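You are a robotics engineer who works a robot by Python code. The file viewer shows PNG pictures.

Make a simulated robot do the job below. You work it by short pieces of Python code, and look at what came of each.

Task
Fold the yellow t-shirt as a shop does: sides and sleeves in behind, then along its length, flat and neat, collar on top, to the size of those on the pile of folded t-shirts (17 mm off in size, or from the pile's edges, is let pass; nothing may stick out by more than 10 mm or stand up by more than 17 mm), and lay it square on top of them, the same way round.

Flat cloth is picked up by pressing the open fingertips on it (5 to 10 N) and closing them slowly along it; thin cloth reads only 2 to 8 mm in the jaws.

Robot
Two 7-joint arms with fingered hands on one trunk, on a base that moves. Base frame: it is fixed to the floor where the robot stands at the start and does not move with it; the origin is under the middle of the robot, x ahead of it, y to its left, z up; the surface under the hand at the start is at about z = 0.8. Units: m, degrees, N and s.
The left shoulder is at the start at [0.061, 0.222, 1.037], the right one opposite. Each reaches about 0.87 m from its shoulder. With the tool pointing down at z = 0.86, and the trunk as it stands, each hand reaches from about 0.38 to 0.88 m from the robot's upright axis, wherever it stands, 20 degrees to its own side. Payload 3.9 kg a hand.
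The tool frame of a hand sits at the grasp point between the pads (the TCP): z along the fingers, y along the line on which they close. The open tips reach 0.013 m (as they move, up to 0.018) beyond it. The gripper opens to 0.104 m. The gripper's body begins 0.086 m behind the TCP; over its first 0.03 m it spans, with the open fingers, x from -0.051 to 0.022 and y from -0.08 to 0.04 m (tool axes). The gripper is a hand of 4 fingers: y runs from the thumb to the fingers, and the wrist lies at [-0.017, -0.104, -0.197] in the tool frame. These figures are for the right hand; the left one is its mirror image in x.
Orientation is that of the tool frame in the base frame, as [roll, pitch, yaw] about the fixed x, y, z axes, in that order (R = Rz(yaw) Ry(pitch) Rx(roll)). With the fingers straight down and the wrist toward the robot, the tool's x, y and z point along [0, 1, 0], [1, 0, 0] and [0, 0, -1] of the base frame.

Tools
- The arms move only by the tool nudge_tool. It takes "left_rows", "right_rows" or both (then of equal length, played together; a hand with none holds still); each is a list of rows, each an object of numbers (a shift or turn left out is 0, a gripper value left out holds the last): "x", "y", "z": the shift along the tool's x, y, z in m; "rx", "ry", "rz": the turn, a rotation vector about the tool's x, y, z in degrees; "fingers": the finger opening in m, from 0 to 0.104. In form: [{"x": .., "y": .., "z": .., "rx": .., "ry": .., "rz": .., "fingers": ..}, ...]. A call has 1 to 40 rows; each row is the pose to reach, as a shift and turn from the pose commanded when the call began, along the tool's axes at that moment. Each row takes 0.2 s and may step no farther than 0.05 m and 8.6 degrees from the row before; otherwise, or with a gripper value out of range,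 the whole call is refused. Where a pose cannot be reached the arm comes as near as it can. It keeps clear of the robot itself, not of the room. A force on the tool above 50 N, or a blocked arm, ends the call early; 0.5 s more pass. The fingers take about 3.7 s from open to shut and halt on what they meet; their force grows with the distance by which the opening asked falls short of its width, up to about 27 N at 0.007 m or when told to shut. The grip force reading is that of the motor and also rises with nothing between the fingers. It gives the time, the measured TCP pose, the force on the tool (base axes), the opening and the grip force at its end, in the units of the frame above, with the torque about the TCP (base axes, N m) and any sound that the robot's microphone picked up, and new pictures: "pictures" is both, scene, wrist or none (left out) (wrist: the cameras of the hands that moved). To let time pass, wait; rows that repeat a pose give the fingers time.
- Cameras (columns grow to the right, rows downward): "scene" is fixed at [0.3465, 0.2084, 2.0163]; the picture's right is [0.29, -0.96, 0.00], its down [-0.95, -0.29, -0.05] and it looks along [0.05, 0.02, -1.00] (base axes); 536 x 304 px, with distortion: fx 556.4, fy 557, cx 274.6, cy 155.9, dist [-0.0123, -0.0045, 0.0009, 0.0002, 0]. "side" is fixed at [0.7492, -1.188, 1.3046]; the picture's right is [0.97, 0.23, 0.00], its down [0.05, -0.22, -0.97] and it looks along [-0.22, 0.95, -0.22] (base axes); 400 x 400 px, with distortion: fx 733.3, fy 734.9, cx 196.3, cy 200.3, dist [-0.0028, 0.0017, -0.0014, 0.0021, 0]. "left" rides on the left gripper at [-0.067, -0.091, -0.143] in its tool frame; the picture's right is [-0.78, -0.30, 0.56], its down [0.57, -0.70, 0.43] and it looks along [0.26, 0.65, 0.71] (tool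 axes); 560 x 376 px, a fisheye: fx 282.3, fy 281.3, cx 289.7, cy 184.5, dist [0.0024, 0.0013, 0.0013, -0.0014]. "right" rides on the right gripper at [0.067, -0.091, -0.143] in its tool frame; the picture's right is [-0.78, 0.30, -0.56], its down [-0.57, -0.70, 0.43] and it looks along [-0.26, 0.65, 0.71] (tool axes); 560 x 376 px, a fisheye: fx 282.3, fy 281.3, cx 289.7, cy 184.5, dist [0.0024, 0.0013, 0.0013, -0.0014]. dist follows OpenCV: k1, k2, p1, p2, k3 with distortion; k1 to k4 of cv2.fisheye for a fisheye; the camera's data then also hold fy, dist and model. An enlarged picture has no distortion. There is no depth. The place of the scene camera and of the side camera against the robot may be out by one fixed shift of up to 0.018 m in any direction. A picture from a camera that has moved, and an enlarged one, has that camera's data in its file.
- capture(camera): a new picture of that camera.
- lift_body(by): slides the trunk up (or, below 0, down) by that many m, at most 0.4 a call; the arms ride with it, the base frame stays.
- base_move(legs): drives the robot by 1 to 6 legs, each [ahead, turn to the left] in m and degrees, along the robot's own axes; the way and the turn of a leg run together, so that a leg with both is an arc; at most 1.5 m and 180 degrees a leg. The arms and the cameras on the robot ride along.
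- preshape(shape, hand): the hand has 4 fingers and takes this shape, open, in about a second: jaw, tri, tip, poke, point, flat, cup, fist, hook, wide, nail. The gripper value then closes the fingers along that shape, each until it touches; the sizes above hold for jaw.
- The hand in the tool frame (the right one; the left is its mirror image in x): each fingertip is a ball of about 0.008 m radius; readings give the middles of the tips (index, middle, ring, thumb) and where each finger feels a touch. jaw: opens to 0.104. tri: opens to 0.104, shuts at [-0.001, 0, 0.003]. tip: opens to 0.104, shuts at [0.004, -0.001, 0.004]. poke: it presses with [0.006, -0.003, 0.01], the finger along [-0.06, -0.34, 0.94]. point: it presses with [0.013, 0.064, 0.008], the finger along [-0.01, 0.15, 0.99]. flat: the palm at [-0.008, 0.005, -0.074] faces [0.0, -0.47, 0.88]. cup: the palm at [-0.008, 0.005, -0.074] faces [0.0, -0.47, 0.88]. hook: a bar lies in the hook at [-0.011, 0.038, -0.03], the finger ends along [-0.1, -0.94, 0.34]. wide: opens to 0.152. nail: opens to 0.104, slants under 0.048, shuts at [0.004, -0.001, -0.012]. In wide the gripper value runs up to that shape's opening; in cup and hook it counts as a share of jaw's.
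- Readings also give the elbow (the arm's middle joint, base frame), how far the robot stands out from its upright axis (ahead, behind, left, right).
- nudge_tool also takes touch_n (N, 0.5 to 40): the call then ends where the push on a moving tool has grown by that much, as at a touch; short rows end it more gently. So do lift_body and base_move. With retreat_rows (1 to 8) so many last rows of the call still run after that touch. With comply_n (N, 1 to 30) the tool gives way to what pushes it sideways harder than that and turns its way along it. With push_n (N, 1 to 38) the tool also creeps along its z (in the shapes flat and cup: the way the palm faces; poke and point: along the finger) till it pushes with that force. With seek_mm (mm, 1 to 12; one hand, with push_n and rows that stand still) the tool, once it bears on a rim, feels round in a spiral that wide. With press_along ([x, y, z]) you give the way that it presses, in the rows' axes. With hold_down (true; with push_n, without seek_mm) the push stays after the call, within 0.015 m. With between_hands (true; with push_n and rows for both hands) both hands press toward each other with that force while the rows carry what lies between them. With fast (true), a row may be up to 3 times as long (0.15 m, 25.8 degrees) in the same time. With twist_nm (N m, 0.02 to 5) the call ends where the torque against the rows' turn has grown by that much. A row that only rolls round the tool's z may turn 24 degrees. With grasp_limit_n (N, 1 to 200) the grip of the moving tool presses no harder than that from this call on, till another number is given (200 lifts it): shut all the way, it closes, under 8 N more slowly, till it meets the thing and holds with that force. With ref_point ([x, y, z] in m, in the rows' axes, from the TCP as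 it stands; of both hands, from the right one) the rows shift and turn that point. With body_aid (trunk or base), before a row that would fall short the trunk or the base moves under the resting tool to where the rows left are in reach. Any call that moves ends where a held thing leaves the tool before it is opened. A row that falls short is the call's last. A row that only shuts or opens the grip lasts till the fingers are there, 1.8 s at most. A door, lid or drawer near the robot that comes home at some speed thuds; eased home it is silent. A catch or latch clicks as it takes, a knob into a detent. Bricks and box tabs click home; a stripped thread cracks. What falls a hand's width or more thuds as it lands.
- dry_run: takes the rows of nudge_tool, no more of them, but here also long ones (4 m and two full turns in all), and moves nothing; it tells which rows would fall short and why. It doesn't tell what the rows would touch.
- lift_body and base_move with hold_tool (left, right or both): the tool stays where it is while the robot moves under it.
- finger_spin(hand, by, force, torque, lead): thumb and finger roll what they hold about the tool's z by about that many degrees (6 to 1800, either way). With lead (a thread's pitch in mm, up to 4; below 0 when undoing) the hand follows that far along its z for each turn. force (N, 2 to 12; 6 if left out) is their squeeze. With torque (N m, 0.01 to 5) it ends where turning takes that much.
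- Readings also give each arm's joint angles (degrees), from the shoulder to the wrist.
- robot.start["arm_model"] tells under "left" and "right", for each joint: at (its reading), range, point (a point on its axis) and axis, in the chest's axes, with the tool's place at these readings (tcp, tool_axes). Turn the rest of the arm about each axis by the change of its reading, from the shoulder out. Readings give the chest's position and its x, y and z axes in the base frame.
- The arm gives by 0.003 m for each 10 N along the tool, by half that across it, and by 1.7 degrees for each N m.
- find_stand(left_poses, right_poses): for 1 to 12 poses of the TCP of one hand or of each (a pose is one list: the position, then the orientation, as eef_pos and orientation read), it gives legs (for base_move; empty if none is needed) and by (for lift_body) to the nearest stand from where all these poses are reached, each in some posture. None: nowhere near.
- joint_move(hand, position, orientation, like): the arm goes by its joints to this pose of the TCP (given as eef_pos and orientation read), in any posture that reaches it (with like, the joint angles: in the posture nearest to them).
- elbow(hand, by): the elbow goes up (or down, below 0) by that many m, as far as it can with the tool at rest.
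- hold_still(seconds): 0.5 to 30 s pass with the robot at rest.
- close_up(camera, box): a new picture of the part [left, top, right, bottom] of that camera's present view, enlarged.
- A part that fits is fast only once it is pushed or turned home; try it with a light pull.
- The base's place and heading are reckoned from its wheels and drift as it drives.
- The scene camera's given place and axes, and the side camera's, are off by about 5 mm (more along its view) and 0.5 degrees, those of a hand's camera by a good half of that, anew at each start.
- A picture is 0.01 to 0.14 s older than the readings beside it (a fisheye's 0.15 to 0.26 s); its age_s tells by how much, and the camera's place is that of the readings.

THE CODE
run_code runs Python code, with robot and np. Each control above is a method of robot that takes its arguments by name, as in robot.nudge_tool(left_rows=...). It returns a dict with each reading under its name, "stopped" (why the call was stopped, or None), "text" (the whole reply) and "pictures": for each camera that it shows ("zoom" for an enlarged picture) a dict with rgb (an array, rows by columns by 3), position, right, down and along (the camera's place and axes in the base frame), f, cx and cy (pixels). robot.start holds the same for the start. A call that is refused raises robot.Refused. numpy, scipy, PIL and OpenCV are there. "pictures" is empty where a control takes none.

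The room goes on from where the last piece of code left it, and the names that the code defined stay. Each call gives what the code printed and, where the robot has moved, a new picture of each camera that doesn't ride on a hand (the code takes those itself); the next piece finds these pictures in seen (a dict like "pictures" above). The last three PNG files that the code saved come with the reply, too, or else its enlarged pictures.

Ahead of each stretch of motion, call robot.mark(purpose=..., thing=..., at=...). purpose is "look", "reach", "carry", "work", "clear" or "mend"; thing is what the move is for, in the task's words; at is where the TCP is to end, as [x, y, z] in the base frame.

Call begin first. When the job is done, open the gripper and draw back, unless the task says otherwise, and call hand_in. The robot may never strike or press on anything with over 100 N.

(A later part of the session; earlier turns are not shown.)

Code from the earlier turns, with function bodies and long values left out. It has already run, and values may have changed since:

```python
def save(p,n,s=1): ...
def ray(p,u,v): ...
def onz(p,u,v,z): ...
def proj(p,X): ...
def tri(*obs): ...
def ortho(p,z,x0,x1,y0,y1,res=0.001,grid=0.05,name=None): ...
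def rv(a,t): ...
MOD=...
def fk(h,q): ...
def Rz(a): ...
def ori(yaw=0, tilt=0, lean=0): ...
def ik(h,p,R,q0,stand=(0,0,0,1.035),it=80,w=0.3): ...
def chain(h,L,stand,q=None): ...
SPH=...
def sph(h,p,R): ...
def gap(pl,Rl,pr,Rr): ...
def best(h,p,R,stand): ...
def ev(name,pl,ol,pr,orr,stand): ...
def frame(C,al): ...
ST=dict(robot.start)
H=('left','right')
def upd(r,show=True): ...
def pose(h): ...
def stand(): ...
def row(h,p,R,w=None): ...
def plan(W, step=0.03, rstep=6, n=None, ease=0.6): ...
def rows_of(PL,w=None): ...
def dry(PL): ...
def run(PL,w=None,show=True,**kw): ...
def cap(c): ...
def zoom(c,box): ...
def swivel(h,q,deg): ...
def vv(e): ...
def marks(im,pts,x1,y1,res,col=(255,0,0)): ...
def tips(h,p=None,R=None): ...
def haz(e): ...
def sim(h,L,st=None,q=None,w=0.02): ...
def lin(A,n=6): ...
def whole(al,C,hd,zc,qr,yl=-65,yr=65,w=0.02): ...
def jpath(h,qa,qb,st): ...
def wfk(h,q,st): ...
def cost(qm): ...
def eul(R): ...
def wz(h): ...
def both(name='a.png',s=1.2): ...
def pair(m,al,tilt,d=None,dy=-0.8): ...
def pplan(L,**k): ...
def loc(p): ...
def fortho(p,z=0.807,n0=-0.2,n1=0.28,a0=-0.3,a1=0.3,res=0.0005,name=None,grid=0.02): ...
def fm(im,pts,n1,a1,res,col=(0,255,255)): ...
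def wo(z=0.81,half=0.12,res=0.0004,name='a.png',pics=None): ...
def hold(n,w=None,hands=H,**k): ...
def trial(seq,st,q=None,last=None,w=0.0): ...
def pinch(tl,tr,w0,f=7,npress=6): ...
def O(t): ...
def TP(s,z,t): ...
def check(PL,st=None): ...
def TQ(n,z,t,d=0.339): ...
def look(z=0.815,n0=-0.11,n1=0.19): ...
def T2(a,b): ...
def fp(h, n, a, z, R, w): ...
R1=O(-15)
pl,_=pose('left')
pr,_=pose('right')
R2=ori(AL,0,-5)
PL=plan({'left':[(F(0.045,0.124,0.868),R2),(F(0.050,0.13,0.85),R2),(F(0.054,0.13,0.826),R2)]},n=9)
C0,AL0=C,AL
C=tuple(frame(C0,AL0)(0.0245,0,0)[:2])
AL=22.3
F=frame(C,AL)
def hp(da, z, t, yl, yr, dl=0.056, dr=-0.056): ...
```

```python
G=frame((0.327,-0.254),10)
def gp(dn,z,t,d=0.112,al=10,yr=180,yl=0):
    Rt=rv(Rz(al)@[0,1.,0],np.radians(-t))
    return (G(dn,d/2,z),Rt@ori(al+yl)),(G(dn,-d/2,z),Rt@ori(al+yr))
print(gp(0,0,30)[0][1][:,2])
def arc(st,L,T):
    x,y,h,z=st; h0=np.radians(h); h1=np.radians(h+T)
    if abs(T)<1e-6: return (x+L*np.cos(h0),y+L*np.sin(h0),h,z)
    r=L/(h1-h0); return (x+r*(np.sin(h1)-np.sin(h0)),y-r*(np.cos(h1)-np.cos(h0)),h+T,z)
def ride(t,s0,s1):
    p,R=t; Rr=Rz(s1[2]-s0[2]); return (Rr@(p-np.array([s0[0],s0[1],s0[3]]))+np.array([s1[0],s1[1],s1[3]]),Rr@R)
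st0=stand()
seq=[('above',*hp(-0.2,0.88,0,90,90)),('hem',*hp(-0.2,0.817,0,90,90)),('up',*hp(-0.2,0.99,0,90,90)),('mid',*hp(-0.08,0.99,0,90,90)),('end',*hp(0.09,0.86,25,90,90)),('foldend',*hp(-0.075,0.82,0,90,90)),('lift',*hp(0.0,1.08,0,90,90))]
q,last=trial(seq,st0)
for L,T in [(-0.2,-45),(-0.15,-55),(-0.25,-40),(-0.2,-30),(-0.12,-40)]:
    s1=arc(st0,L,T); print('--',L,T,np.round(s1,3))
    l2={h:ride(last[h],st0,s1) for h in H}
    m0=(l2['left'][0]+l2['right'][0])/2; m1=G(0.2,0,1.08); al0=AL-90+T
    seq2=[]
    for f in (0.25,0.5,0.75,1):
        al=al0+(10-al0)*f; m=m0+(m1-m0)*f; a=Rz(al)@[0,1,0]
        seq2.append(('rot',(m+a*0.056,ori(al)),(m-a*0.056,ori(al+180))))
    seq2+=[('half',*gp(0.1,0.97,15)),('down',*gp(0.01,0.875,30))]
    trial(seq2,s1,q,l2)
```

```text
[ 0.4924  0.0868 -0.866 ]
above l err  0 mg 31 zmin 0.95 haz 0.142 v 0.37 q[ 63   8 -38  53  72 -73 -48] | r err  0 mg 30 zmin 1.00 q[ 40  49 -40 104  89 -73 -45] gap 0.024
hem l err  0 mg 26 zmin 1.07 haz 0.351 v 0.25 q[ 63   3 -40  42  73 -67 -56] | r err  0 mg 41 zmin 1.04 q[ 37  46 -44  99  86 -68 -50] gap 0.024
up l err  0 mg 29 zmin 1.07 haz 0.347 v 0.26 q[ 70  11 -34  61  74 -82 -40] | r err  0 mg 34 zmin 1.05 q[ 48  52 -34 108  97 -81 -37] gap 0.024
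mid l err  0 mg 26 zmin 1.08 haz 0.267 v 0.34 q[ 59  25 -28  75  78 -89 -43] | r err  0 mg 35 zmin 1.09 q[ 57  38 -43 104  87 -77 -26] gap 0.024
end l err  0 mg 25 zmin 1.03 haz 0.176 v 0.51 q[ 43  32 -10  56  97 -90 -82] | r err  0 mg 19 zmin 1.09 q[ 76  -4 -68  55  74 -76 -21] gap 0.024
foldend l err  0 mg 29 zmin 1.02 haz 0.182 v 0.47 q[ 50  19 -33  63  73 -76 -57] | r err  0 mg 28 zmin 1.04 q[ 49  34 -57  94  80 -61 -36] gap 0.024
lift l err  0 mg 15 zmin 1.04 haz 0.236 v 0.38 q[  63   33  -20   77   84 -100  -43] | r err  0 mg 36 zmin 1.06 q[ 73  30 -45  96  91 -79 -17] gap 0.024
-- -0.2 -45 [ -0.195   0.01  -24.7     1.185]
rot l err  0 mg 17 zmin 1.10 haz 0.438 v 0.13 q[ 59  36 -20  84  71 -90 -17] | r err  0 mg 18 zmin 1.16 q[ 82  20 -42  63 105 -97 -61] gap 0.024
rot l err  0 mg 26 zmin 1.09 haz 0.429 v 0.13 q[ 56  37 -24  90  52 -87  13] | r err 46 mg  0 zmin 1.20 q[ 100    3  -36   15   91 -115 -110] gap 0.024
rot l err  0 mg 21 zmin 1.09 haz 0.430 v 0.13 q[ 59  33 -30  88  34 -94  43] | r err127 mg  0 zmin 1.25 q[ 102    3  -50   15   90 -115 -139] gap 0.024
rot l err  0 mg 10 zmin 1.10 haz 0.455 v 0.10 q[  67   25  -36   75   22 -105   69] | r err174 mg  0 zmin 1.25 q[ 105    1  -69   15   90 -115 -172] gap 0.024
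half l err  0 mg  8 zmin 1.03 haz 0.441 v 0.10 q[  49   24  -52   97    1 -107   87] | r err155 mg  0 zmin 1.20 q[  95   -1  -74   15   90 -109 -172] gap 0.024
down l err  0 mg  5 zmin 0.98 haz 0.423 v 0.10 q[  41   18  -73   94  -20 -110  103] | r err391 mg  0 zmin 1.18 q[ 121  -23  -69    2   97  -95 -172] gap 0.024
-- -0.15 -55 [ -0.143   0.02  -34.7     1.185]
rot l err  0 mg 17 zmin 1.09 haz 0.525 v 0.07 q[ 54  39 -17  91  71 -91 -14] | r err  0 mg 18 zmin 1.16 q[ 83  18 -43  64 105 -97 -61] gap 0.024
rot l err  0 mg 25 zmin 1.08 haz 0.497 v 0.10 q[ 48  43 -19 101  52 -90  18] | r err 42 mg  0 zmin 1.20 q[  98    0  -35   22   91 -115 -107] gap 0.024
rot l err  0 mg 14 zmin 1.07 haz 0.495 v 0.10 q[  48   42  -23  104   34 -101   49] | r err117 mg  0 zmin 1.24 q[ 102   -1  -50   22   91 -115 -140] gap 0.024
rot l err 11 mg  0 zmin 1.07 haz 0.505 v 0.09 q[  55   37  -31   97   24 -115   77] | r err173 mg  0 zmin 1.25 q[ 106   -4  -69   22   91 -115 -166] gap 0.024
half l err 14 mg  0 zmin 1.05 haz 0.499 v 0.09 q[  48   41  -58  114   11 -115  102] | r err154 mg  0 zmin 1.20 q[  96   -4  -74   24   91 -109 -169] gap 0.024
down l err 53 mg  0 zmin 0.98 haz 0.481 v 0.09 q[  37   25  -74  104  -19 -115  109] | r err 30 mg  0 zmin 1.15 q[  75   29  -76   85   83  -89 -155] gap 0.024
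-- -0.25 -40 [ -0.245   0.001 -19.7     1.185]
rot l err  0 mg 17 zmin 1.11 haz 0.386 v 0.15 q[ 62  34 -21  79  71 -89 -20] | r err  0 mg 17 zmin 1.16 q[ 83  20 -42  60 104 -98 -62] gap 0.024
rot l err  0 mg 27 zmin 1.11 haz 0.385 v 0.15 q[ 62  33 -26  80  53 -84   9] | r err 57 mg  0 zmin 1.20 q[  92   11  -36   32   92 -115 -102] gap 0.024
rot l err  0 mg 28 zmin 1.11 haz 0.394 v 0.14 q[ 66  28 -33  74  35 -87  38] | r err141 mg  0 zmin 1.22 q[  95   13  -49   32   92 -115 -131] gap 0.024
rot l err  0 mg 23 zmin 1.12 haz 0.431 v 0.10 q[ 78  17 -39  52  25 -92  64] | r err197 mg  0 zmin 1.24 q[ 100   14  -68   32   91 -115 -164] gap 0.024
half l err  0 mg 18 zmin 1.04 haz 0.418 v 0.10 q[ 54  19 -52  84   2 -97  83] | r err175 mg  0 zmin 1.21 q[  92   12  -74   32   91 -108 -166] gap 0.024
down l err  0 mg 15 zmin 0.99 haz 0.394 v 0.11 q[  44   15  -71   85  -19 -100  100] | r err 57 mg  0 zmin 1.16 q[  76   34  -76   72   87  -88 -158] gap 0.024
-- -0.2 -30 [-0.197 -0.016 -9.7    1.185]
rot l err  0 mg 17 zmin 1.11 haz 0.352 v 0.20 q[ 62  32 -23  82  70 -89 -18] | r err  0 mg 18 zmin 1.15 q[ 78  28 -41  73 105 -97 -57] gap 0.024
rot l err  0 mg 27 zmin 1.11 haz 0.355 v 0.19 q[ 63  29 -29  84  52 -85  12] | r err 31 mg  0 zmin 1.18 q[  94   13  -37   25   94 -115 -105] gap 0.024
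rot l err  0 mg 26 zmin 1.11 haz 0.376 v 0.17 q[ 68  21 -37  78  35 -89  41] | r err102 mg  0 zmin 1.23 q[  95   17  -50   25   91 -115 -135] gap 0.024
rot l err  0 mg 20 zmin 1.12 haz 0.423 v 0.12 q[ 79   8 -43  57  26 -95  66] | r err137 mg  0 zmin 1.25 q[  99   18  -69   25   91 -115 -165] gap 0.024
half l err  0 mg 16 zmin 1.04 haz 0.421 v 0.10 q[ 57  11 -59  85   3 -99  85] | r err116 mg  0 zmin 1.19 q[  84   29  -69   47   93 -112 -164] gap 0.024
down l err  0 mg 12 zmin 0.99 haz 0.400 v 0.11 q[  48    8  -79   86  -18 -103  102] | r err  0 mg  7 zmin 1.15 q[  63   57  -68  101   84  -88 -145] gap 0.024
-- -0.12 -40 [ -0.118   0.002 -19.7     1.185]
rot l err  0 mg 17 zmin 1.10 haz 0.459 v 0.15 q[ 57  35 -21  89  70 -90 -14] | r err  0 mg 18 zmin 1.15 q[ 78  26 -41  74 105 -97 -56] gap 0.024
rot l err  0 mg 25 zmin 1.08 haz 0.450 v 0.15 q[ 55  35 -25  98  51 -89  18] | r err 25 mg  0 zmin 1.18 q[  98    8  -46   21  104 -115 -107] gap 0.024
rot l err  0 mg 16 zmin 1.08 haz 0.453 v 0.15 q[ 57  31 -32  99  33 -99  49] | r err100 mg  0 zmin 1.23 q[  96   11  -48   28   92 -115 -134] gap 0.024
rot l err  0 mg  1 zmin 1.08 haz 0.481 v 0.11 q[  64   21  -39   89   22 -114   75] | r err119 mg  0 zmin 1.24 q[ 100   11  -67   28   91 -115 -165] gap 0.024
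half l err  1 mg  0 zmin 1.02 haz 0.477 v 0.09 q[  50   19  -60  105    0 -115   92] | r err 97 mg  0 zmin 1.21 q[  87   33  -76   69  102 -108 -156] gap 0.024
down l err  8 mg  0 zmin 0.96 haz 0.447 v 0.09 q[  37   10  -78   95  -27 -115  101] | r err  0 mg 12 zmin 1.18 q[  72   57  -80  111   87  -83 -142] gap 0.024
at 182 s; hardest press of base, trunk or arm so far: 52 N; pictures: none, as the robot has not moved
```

```python
def pp(m,al,t=0,d=0.112,toe=12,ln=6):
    a=Rz(al)@[0,1,0]; m=np.array(m); Rt=rv(a,np.radians(-t))
    return (m+a*d/2,Rt@ori(al-toe,0,-ln)),(m-a*d/2,Rt@ori(al+toe,0,ln))
for toe,ln,d in [(12,6,0.112),(15,6,0.112),(20,5,0.112),(15,6,0.125),(10,6,0.125),(10,10,0.12)]:
    a,b=pp(F(0,-0.1,0.82),AL-90,0,d,toe,ln); print(toe,ln,d,'gap %.3f'%gap(*a,*b))
print(SPH)
def best(h,t,st,N=14):
    out=[]; rng=np.random.default_rng(0); rg=MOD[h]['rg']
    for k in range(N):
        q0=np.array([50,25,-40,80,rng.uniform(-150,150),rng.choice([-70,70]),rng.uniform(-150,150)])
        q,e,mg,P=ik(h,t[0],t[1],q0,st,it=70,w=0.3)
        if e<0.002: out.append((round(mg),np.round(q).astype(int).tolist(),np.round(P[3],2).tolist()))
    o={}
    for x in out:
        k=(x[1][5]>0,x[1][6]>0)
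        if k not in o or x[0]>o[k][0]: o[k]=x
    return list(o.values())
for st in [(0,0,20,1.185),(0,0,0,1.185),(0,0,-20,1.185),(0.0,0.1,-20,1.185)]:
    a,b=pp(F(0,-0.1,0.82),AL-90,0,0.12,15,6)
    print(st,'\n  L',best('left',a,st),'\n  R',best('right',b,st))
```

```text
12 6 0.112 gap -0.005
15 6 0.112 gap 0.005
20 5 0.112 gap 0.018
15 6 0.125 gap 0.018
10 6 0.125 gap 0.001
10 10 0.12 gap 0.017
[[-0.012  0.025 -0.02   0.038]
 [-0.014  0.02  -0.07   0.045]
 [-0.014 -0.03  -0.11   0.05 ]
 [ 0.    -0.04  -0.03   0.02 ]
 [-0.017 -0.07  -0.153  0.05 ]
 [-0.017 -0.104 -0.197  0.065]
 [ 0.067 -0.091 -0.143  0.027]]
(0, 0, 20, 1.185) 
  L [] 
  R [(29, [95, 14, -109, 70, -98, 86, -29], [0.41, -0.03, 1.21]), (3, [25, -16, -37, 73, -34, -112, 112], [0.22, -0.04, 0.94])]
(0, 0, 0, 1.185) 
  L [(49, [59, 54, -80, 51, -44, 66, 89], [0.3, 0.4, 1.12]), (43, [49, 52, -49, 71, 107, -72, -65], [0.29, 0.4, 1.09])] 
  R [(10, [68, -12, -84, 63, 38, -105, 143], [0.31, -0.09, 1.07]), (10, [95, -13, -102, 44, -104, 86, -46], [0.32, -0.05, 1.17])]
(0, 0, -20, 1.185) 
  L [(58, [34, 86, -69, 72, -33, 57, 84], [0.32, 0.41, 1.17]), (40, [7, 66, -8, 89, 102, -75, -62], [0.28, 0.41, 1.07])] 
  R []
(0.0, 0.1, -20, 1.185) 
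  L [(65, [44, 81, -75, 79, -39, 49, 97], [0.35, 0.49, 1.16]), (47, [15, 63, -19, 96, 95, -68, -49], [0.31, 0.49, 1.06])] 
  R [(8, [72, -15, -91, 69, 39, -99, 137], [0.26, -0.07, 1.08]), (5, [98, -18, -100, 50, -109, 81, -52], [0.28, -0.03, 1.18])]
at 182 s; hardest press of base, trunk or arm so far: 52 N; pictures: none, as the robot has not moved
```

```python
def ev(st,yl=0,yr=180,tt=(0,12,30)):
    P3=[gp(0.19,1.07,tt[0],yl=yl,yr=yr),gp(0.10,0.97,tt[1],yl=yl,yr=yr),gp(0.01,0.88,tt[2],yl=yl,yr=yr)]
    res=[]
    for i,h in enumerate(H):
        q=np.array([55,20,-40,80,10,-90,60] if h=='left' else [60,45,-50,90,95,-85,-110],float); M=99;Z=9
        for t in P3:
            q,e,mg,P=ik(h,t[i][0],t[i][1],q,st,it=40,w=0.3)
            M=min(M,mg if e<0.002 else -e*1000); Z=min(Z,P[3][2])
        res.append((round(M),round(Z,2)))
    return res
import itertools,time
t0=time.time(); R_=[]
for x,y,hd,z in itertools.product([-0.2,-0.1,-0.03],[0,-0.15,-0.3],[-20,0,20,40],[1.22,1.32]):
    r=ev((x,y,hd,z)); R_.append((min(r[0][0],r[1][0]),x,y,hd,z,r))
R_.sort(reverse=True)
for r in R_[:25]: print(r)
print('y=0:')
for r in [r for r in R_ if r[2]==0][:8]: print(r)
print(time.time()-t0)
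```

```text
(12, -0.03, -0.3, 20, 1.32, [(26, np.float64(1.05)), (12, np.float64(1.23))])
(8, -0.1, -0.3, 40, 1.32, [(22, np.float64(1.05)), (8, np.float64(1.29))])
(7, -0.03, -0.15, 0, 1.32, [(11, np.float64(1.03)), (7, np.float64(1.25))])
(6, -0.03, 0, 0, 1.32, [(8, np.float64(1.05)), (6, np.float64(1.31))])
(6, -0.1, -0.15, 20, 1.32, [(24, np.float64(1.04)), (6, np.float64(1.3))])
(4, -0.1, -0.3, 20, 1.32, [(33, np.float64(1.05)), (4, np.float64(1.25))])
(2, -0.03, -0.15, 20, 1.32, [(23, np.float64(1.03)), (2, np.float64(1.3))])
(2, -0.03, -0.3, 0, 1.32, [(15, np.float64(1.08)), (2, np.float64(1.23))])
(1, -0.03, -0.3, 40, 1.32, [(31, np.float64(1.04)), (1, np.float64(1.26))])
(0, -0.03, -0.15, 0, 1.22, [(12, np.float64(0.93)), (0, np.float64(1.22))])
(0, -0.1, -0.15, 40, 1.32, [(0, np.float64(1.05)), (4, np.float64(1.36))])
(-4, -0.1, -0.15, 20, 1.22, [(26, np.float64(0.97)), (-4, np.float64(1.27))])
(-6, -0.03, -0.3, 20, 1.22, [(13, np.float64(0.96)), (-6, np.float64(1.21))])
(-8, -0.1, -0.3, 20, 1.22, [(26, np.float64(0.97)), (-8, np.float64(1.22))])
(-10, -0.03, 0, 0, 1.22, [(-10, np.float64(1.14)), (-3, np.float64(1.28))])
(-10, -0.1, 0, 0, 1.32, [(9, np.float64(1.07)), (-10, np.float64(1.3))])
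(-14, -0.03, 0, 20, 1.32, [(-14, np.float64(1.07)), (5, np.float64(1.37))])
(-17, -0.03, -0.3, 0, 1.22, [(0, np.float64(0.99)), (-17, np.float64(1.22))])
(-26, -0.1, 0, 20, 1.22, [(-26, np.float64(1.03)), (-12, np.float64(1.3))])
(-32, -0.03, 0, -20, 1.32, [(2, np.float64(1.04)), (-32, np.float64(1.28))])
(-33, -0.03, -0.15, 40, 1.32, [(13, np.float64(1.03)), (-33, np.float64(1.39))])
(-35, -0.03, -0.15, -20, 1.32, [(3, np.float64(1.03)), (-35, np.float64(1.25))])
(-35, -0.1, -0.15, 0, 1.32, [(20, np.float64(1.03)), (-35, np.float64(1.26))])
(-42, -0.2, -0.15, 20, 1.32, [(3, np.float64(1.08)), (-42, np.float64(1.29))])
(-44, -0.1, 0, 0, 1.22, [(7, np.float64(1.03)), (-44, np.float64(1.26))])
y=0:
(6, -0.03, 0, 0, 1.32, [(8, np.float64(1.05)), (6, np.float64(1.31))])
(-10, -0.03, 0, 0, 1.22, [(-10, np.float64(1.14)), (-3, np.float64(1.28))])
(-10, -0.1, 0, 0, 1.32, [(9, np.float64(1.07)), (-10, np.float64(1.3))])
(-14, -0.03, 0, 20, 1.32, [(-14, np.float64(1.07)), (5, np.float64(1.37))])
(-26, -0.1, 0, 20, 1.22, [(-26, np.float64(1.03)), (-12, np.float64(1.3))])
(-32, -0.03, 0, -20, 1.32, [(2, np.float64(1.04)), (-32, np.float64(1.28))])
(-44, -0.1, 0, 0, 1.22, [(7, np.float64(1.03)), (-44, np.float64(1.26))])
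(-68, -0.1, 0, -20, 1.32, [(11, np.float64(1.04)), (-68, np.float64(1.27))])
4.0371575355529785
at 182 s; hardest press of base, trunk or arm so far: 52 N; pictures: none, as the robot has not moved
```

```python
def ev2(st,tt=(0,15,32)):
    P3=[pp(G(0.19,0,1.07),10,tt[0],0.12,15,6),pp(G(0.10,0,0.97),10,tt[1],0.12,15,6),pp(G(0.01,0,0.88),10,tt[2],0.12,15,6)]
    res=[]
    for i,h in enumerate(H):
        q=np.array([55,20,-40,80,10,-90,60] if h=='left' else [30,40,-40,110,20,-80,0],float); M=99;Z=9
        for t in P3:
            q,e,mg,P=ik(h,t[i][0],t[i][1],q,st,it=40,w=0.3)
            M=min(M,mg if e<0.002 else -e*1000); Z=min(Z,P[3][2])
        res.append((round(M),round(float(Z),2),np.round(q).astype(int).tolist()))
    return res
R_=[]
for L,T,z in itertools.product([-0.1,-0.15,-0.2,-0.25,-0.3],[-20,-30,-40,-50],[1.185,1.25]):
    s1=arc(st0[:3]+(z,),L,T); r=ev2(s1); R_.append((min(r[0][0],r[1][0]),L,T,z,r))
R_.sort(reverse=True)
for r in R_[:12]: print(r)
for al in [-30,-15,0,10]:
  for m in [(0.6,0.15),(0.58,0.05)]:
    a,b=pp([*m,0.82],al,0,0.12,15,6); print(al,m,best('left',a,st0,6)[:2],best('right',b,st0,6)[:2])
```

```text
(32, -0.2, -30, 1.25, [(32, 1.0, [28, 9, -70, 84, -40, -77, 88]), (35, 1.05, [2, 48, -26, 109, 51, -19, -12])])
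(28, -0.15, -30, 1.25, [(29, 0.98, [22, 7, -72, 88, -46, -80, 86]), (28, 1.07, [-6, 54, -26, 116, 45, -14, -5])])
(28, -0.2, -20, 1.25, [(28, 1.01, [35, 5, -78, 80, -35, -74, 90]), (30, 1.06, [-13, 51, -17, 114, 39, -14, 1])])
(28, -0.2, -30, 1.185, [(29, 0.96, [36, 13, -71, 94, -31, -86, 84]), (28, 1.0, [3, 53, -23, 116, 48, -24, -1])])
(27, -0.25, -20, 1.185, [(27, 0.99, [47, 10, -77, 85, -22, -77, 87]), (29, 1.0, [-4, 52, -15, 115, 42, -24, 4])])
(26, -0.25, -20, 1.25, [(26, 1.03, [40, 6, -77, 75, -30, -69, 92]), (37, 1.04, [-4, 46, -18, 107, 45, -19, -6])])
(25, -0.2, -40, 1.25, [(29, 0.99, [21, 13, -62, 89, -44, -79, 86]), (25, 1.04, [16, 42, -35, 101, 61, -22, -22])])
(24, -0.15, -20, 1.25, [(26, 1.0, [29, 3, -80, 84, -40, -79, 88]), (24, 1.09, [-24, 55, -14, 120, 35, -9, 4])])
(24, -0.15, -40, 1.25, [(24, 0.97, [15, 10, -64, 92, -51, -82, 85]), (34, 1.05, [8, 49, -34, 110, 57, -19, -17])])
(22, -0.1, -30, 1.25, [(22, 0.97, [15, 4, -74, 90, -53, -83, 85]), (22, 1.09, [-16, 59, -23, 122, 40, -8, 0])])
(22, -0.2, -20, 1.185, [(31, 0.98, [43, 8, -79, 91, -25, -83, 87]), (22, 1.03, [-14, 59, -13, 122, 36, -18, 12])])
(21, -0.15, -40, 1.185, [(21, 0.93, [25, 15, -68, 102, -40, -94, 82]), (26, 1.01, [10, 53, -31, 118, 53, -24, -6])])
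-30 (0.6, 0.15) [(37, [75, 24, -99, 39, -35, 43, 119], [0.26, 0.36, 1.13]), (43, [60, 20, -54, 59, 81, -56, -27], [0.24, 0.36, 1.07])] [(11, [9, -7, -7, 107, 153, 85, -139], [0.2, -0.12, 0.91]), (27, [45, 44, -71, 108, 20, -88, 113], [0.4, -0.25, 1.05])]
-30 (0.58, 0.05) [(43, [65, 20, -70, 70, 79, -46, -8], [0.25, 0.35, 1.08]), (35, [76, 20, -96, 48, -50, 36, 137], [0.27, 0.34, 1.13])] [(1, [-3, -1, 0, 121, 163, 84, -147], [0.15, -0.17, 0.9]), (28, [0, 11, -25, 114, -20, -87, 61], [0.18, -0.21, 0.9])]
-15 (0.6, 0.15) [(53, [58, 30, -64, 76, 70, -46, 3], [0.21, 0.4, 1.07]), (32, [81, 32, -108, 57, -37, 25, 140], [0.25, 0.39, 1.16])] [(35, [47, 51, -73, 109, 22, -74, 101], [0.4, -0.28, 1.07])]
-15 (0.58, 0.05) [(43, [52, 20, -60, 81, 51, -53, 15], [0.21, 0.36, 1.03]), (15, [98, 21, -132, 74, 12, 6, 118], [0.28, 0.33, 1.23])] [(28, [1, 20, -22, 116, -5, -80, 50], [0.2, -0.25, 0.91])]
0 (0.6, 0.15) [(48, [43, 25, -49, 84, 42, -57, 20], [0.17, 0.38, 1.0])] [(41, [17, 22, -31, 103, 6, -74, 47], [0.28, -0.22, 0.93])]
0 (0.58, 0.05) [(54, [70, 31, -90, 90, 44, -40, 62], [0.24, 0.4, 1.12])] [(28, [3, 28, -21, 116, 11, -73, 39], [0.23, -0.29, 0.93])]
10 (0.6, 0.15) [(53, [67, 41, -87, 91, 43, -40, 63], [0.21, 0.44, 1.12])] [(43, [19, 24, -29, 101, 15, -70, 36], [0.29, -0.23, 0.94])]
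10 (0.58, 0.05) [(51, [64, 30, -85, 93, 34, -50, 72], [0.23, 0.4, 1.09])] [(30, [5, 31, -19, 114, 21, -70, 28], [0.24, -0.3, 0.94]), (3, [4, 5, 14, 107, -161, 77, 167], [0.2, -0.19, 0.9])]
at 182 s; hardest press of base, trunk or arm so far: 52 N; pictures: none, as the robot has not moved
```

```python
pl,Rl=pose('left'); pr,Rr=pose('right')
a,b=hp(-0.205,0.862,0,90,90)
PL=plan({'left':[(pl+[0,0,0.035],ori(AL-2,0,-2)),(F(0.05,0.03,0.895),ori(AL-30)),(F(0.06,-0.13,0.895),ori(AL-75)),(F(0.056,-0.205,0.862),ori(AL-90))],
         'right':[(pr+[0,0,0.005],ori(AL+20)),(F(-0.04,-0.19,0.9),ori(AL+55)),(F(-0.056,-0.198,0.89),ori(AL+85)),(F(-0.056,-0.2,0.862),ori(AL+90))]},step=0.03,rstep=6.5)
n=len(PL['left']); print(n)
if check(PL):
    robot.mark(purpose='reach',thing='yellow t-shirt: the two hem corners',at=list(F(0.056,-0.21,0.82)))
    run(PL,{'left':[0.064]*4+[0.027]*(n-4),'right':0.027})
    Zs=zoom('scene',[135,15,390,185]); fortho(Zs,0.815,n0=-0.13,n1=0.15,a0=-0.26,a1=0.24,res=0.0004,name='a.png')
    wo(0.81,0.1,0.0003,'b.png'); save(zoom('side',[175,200,315,320]),'c.png',2.5)
```

```text
20
left err 0.000 mg 28 zmin 0.94 haz 0.128 v 0.38 [ 63.   5. -36.  49.  69. -72. -51.]
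right err 0.000 mg 28 zmin 1.00 haz 9.000 v -9.00 [ 38.  47. -40. 103.  87. -73. -46.]
gap 0.024 ok True
t 186.6 stopped: None | base [-0.0, 0.0022, 20.3] chest z 1.185 out [0.71, 0.24, 0.29, 0.48]
  l [0.6371, 0.1339, 0.857] [-180.0, 0.6, 22.0] F [-0.6, 0.6, 0.6] w 0.0264 g 0.1 
     q [63.6, 5.5, -38.6, 48.3, 72.6, -70.9, -51.2] elb [0.2661, 0.287, 1.0741]
  r [0.5333, 0.0975, 0.8603] [-180.0, 0.1, -157.6] F [0.3, 0.3, -0.6] w 0.0284 g 0.1 
     q [38.4, 46.2, -39.9, 102.2, 86.4, -72.7, -46.2] elb [0.385, -0.2811, 1.043]
   left joints allow a turn about the tool's z of [10.0, -70.0]
   right joints allow a turn about the tool's z of [140.0, -60.0]
   hardest press of base, trunk or arm so far 52 N
   stops so far 1
at 187 s; hardest press of base, trunk or arm so far: 52 N; pictures: scene, side, a.png, b.png, c.png
```

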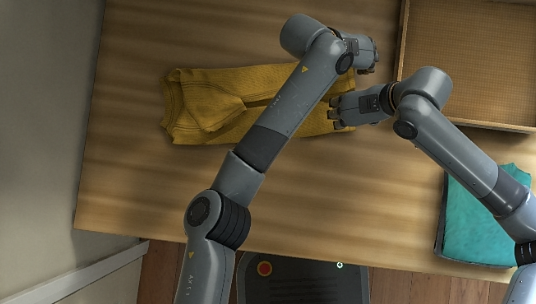

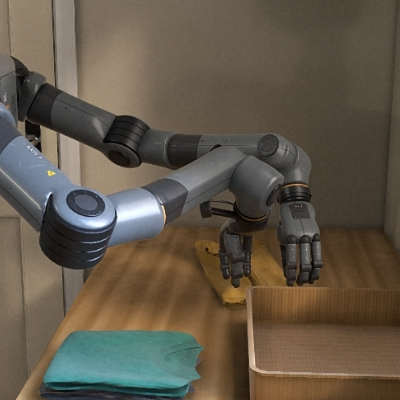

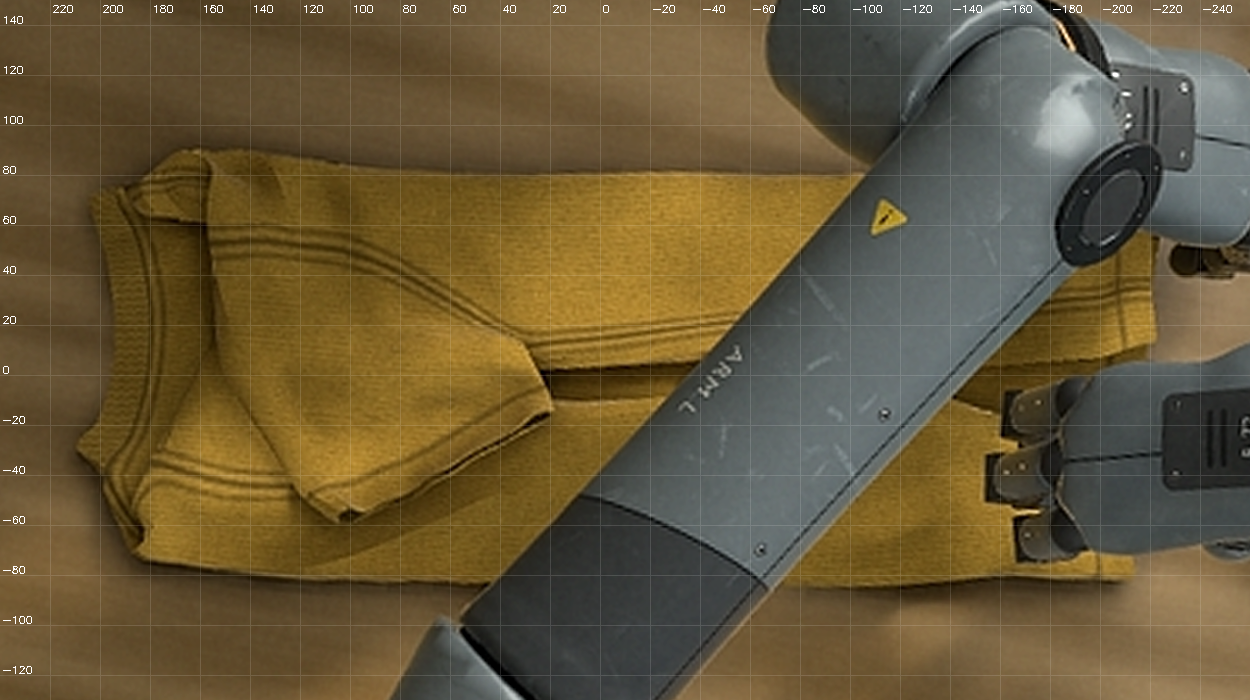

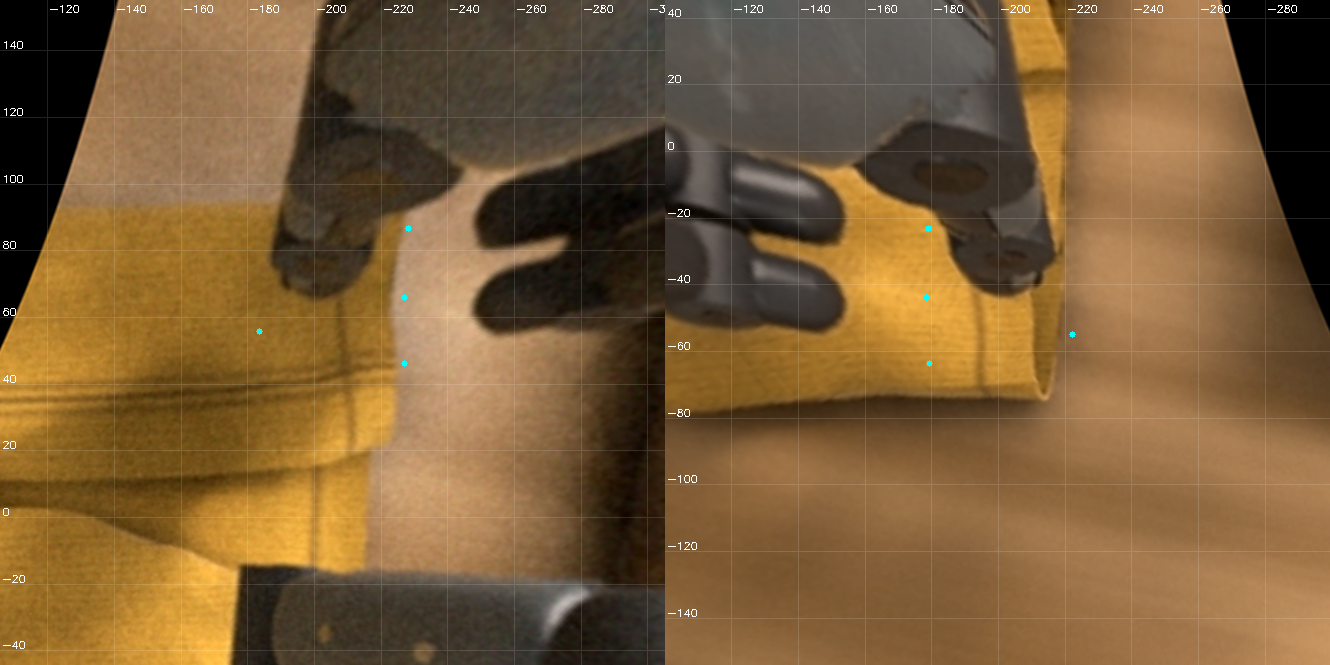

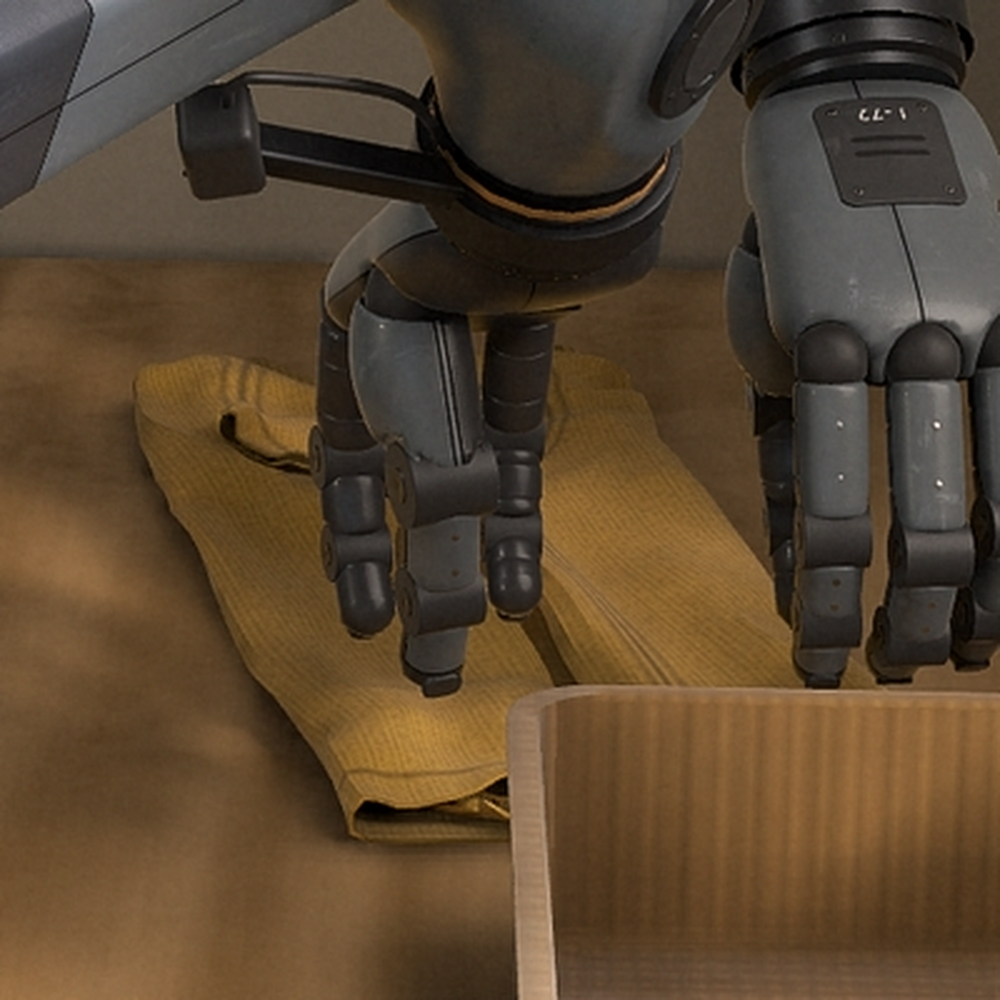

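```python
robot.mark(purpose='reach',thing='yellow t-shirt: pinch the two hem corners',at=list(F(0.058,-0.204,0.817)))
pinch((F(0.059,-0.204,0.822),ori(AL-90)),(F(-0.056,-0.202,0.821),ori(AL+90)),0.028,f=7,npress=5)
def wz2(name='a.png'):
    im=np.hstack([zoom('left',[200,130,400,330])['rgb'],zoom('right',[160,130,360,330])['rgb']]); save({'rgb':np.clip(im*1.3,0,255).astype(np.uint8)},name,1.2)
wz2('b.png'); save(zoom('side',[175,200,315,320]),'c.png',2.5)
Zs=zoom('scene',[135,15,390,185]); fortho(Zs,0.815,n0=-0.13,n1=0.15,a0=-0.26,a1=0.24,res=0.0004,name='a.png');
```

```text
pressed [([0.6404, 0.1365, 0.8177], [-0.2, 0.3, 6.9], [0.11, 0.03, -0.01], 0.026), ([0.5318, 0.096, 0.818], [1.7, 0.6, 6.7], [0.11, 0.1, 0.03], 0.0271)]
t 192.5 stopped: None | base [-0.0, 0.0022, 20.3] chest z 1.1847 out [0.71, 0.24, 0.29, 0.47]
  l [0.6395, 0.1366, 0.8155] [179.6, -0.6, 22.6] F [-0.2, 0.8, 7.4] w 0.0055 g 27.4 
     q [63.8, 2.0, -38.9, 39.1, 73.0, -65.7, -57.8] elb [0.2681, 0.2689, 1.0722]
  r [0.5315, 0.0965, 0.8166] [179.7, 0.5, -157.5] F [-0.1, 1.8, 7.0] w 0.0066 g 26.8 
     q [35.9, 44.1, -42.1, 98.4, 84.2, -69.3, -50.4] elb [0.3761, -0.2769, 1.028]
   left_mean force [-0.06, 0.73, 6.46]
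   right_mean force [0.08, 1.65, 6.44]
   left joints allow a turn about the tool's z of [0.0, -70.0]
   right joints allow a turn about the tool's z of [160.0, -60.0]
   hardest press of base, trunk or arm so far 52 N
   stops so far 1
at 192 s; hardest press of base, trunk or arm so far: 52 N; pictures: scene, side, b.png, c.png, a.png
```

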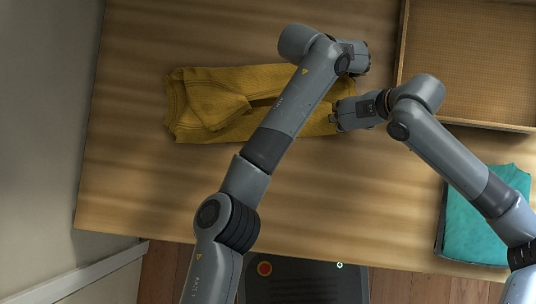

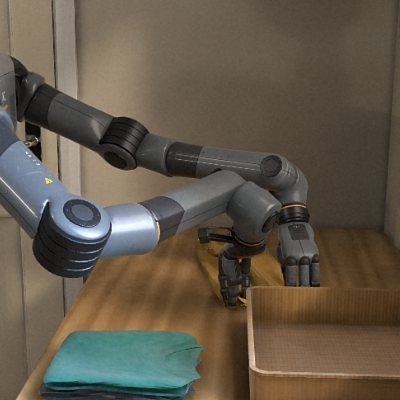

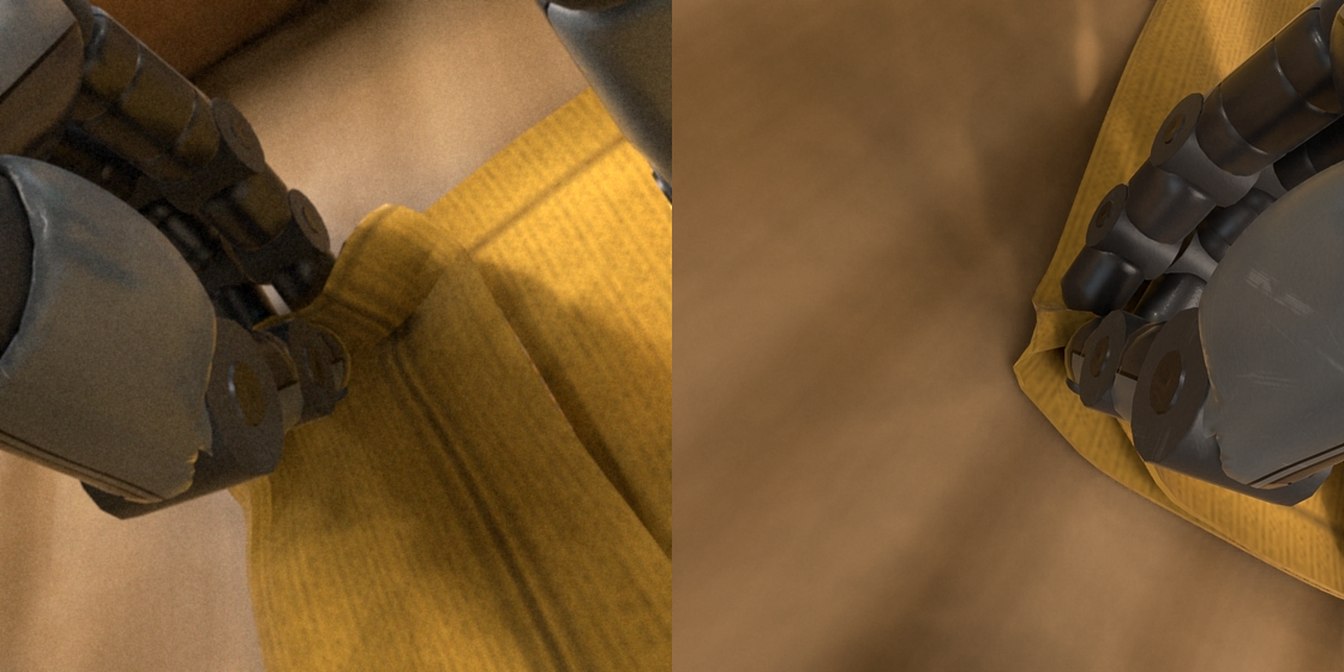

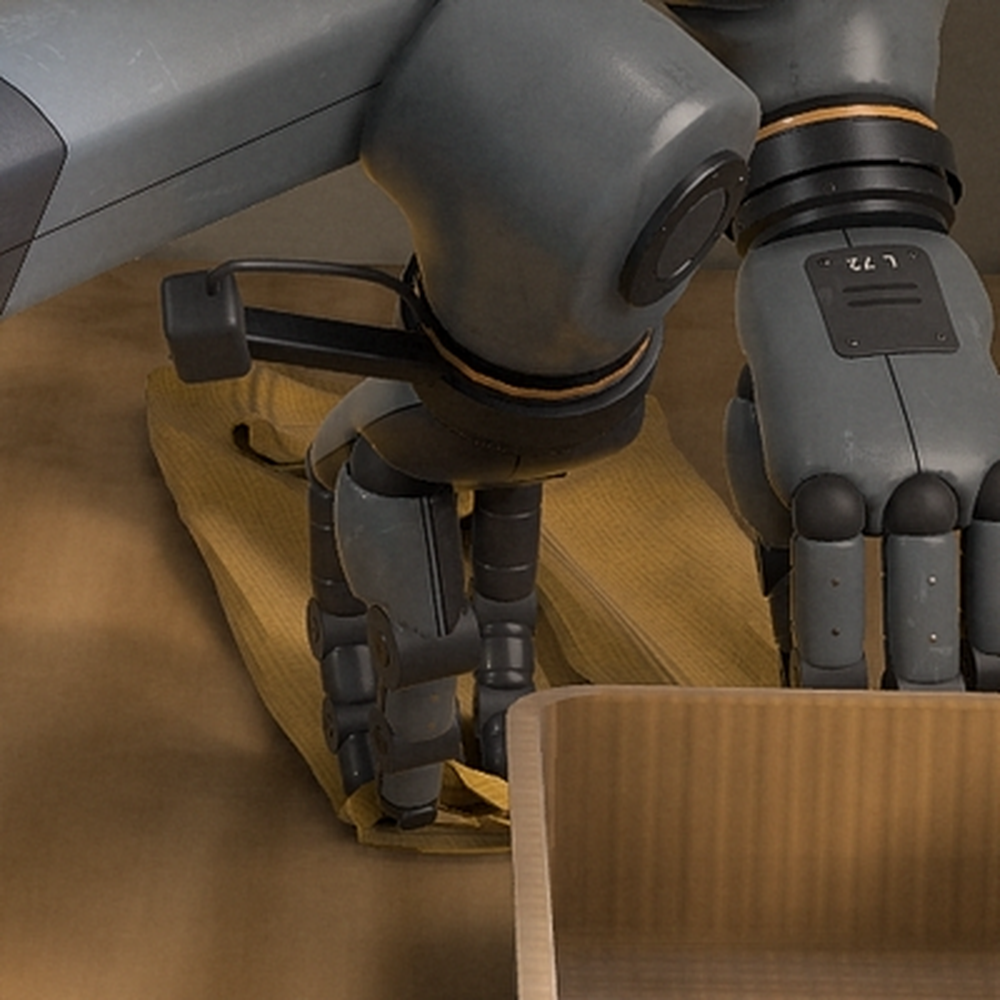

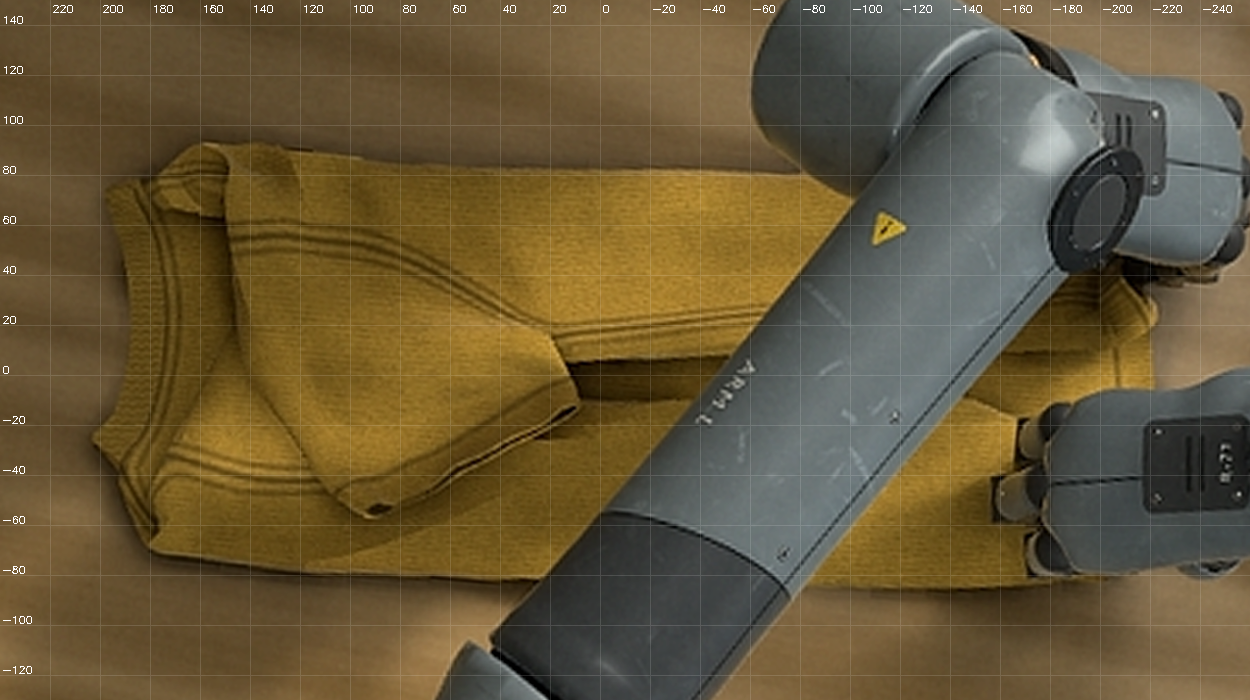

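```python
pl,Rl=pose('left'); pr,Rr=pose('right')
a,b=(F(0.059,-0.200,0.85),ori(AL-90)),(F(-0.056,-0.198,0.85),ori(AL+90))
robot.mark(purpose='work',thing='yellow t-shirt: fold along its length',at=list(F(0.059,0.09,0.86)))
run(plan({'left':[a],'right':[b]},n=5))
wz2('b.png'); save(zoom('side',[195,245,285,320]),'c.png',2.5)
```

```text
t 194.0 stopped: None | base [-0.0, 0.0022, 20.3] chest z 1.1848 out [0.71, 0.24, 0.29, 0.47]
  l [0.6397, 0.1407, 0.8453] [-179.8, 0.4, 22.0] F [-0.2, 0.2, -0.6] w 0.0044 g 27.0 
     q [64.1, 4.4, -38.0, 44.5, 72.5, -70.1, -54.0] elb [0.2681, 0.2809, 1.0761]
  r [0.5327, 0.0979, 0.8453] [-179.8, -0.6, -158.0] F [0.3, 0.2, -0.5] w 0.0046 g 27.0 
     q [37.7, 45.2, -40.7, 100.7, 85.5, -72.2, -46.7] elb [0.382, -0.2781, 1.037]
   left joints allow a turn about the tool's z of [0.0, -70.0]
   right joints allow a turn about the tool's z of [150.0, -60.0]
   hardest press of base, trunk or arm so far 52 N
   stops so far 1
at 194 s; hardest press of base, trunk or arm so far: 52 N; pictures: scene, side, b.png, c.png
```

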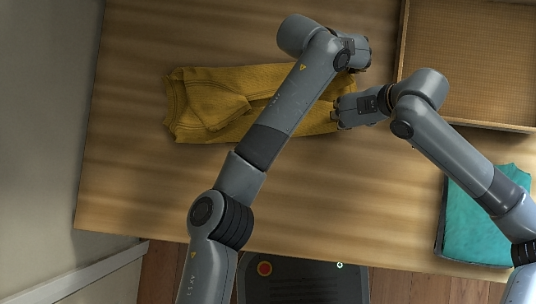

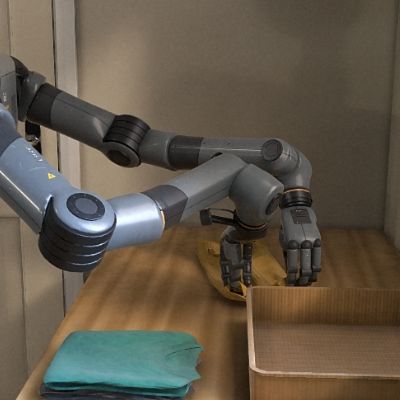

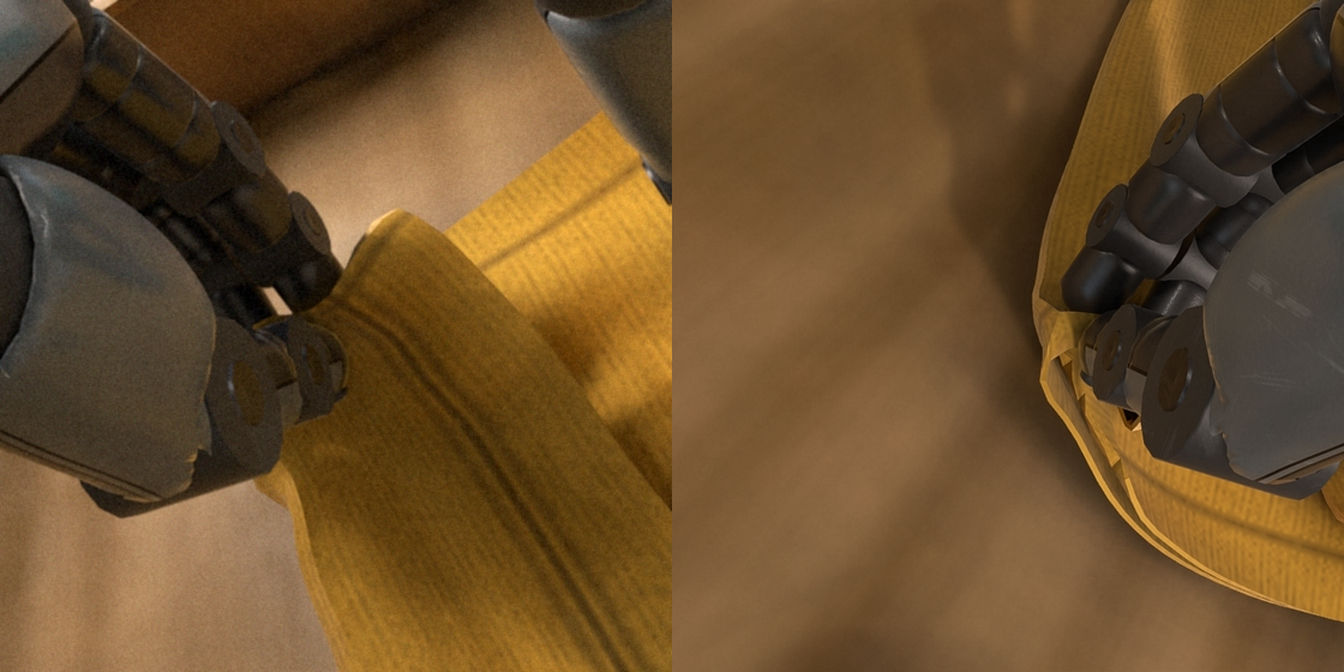

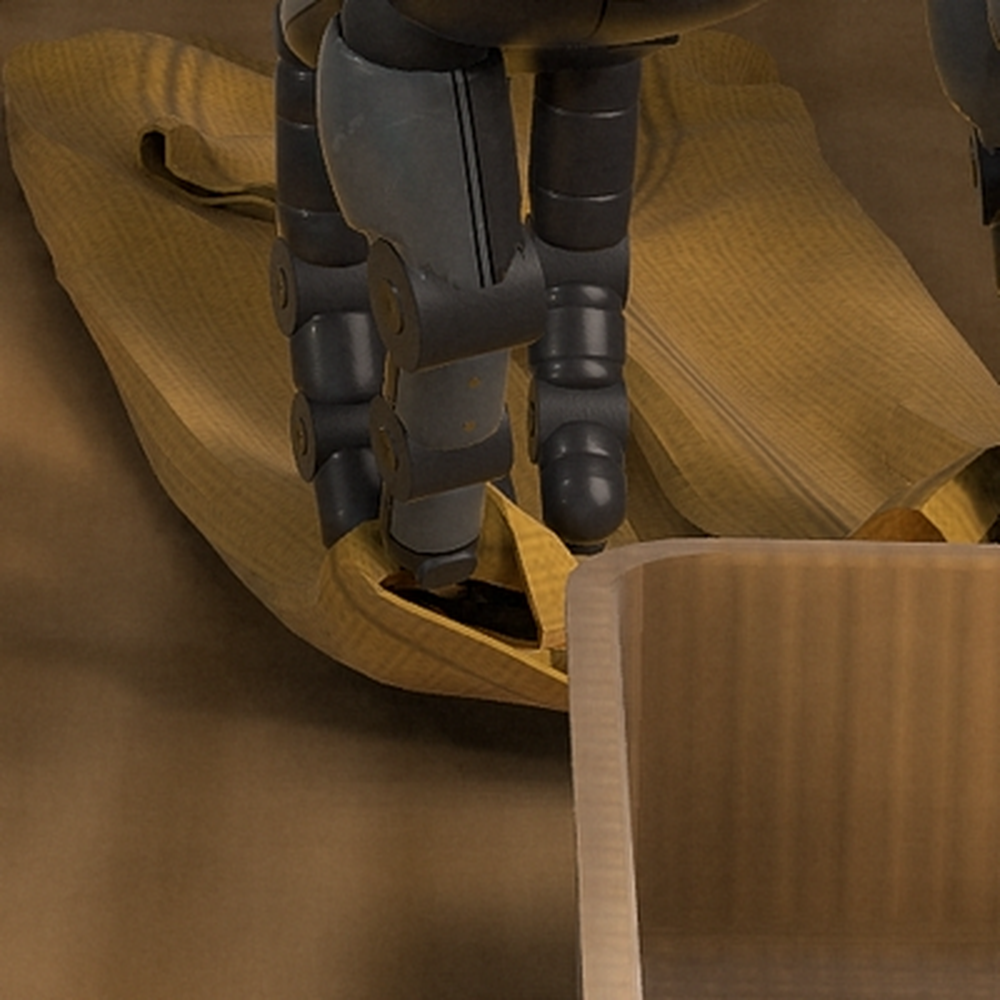

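```python
robot.mark(purpose='mend',thing='yellow t-shirt: grip the hem corners anew, through all layers',at=list(F(0.059,-0.187,0.82)))
seq=[(-0.201,0.842,0),(-0.205,0.832,0),(-0.208,0.826,0.008),(-0.209,0.825,0.015),(-0.209,0.826,0.022),(-0.209,0.829,0.029),(-0.208,0.836,0.029),(-0.203,0.843,0.029),(-0.195,0.845,0.029),(-0.189,0.844,0.029)]
PL={'left':[(F(0.059,a,z+0.002),ori(AL-90)) for a,z,w in seq],'right':[(F(-0.056,a+0.001,z),ori(AL+90)) for a,z,w in seq]}
run(PL,[s[2] for s in seq],show=False)
wo(0.81,0.08,0.00025,'a.png'); wz2('b.png'); save(zoom('side',[195,245,285,320]),'c.png',2.5)
```

```text
at 196 s; hardest press of base, trunk or arm so far: 52 N; pictures: scene, side, a.png, b.png, c.png
```

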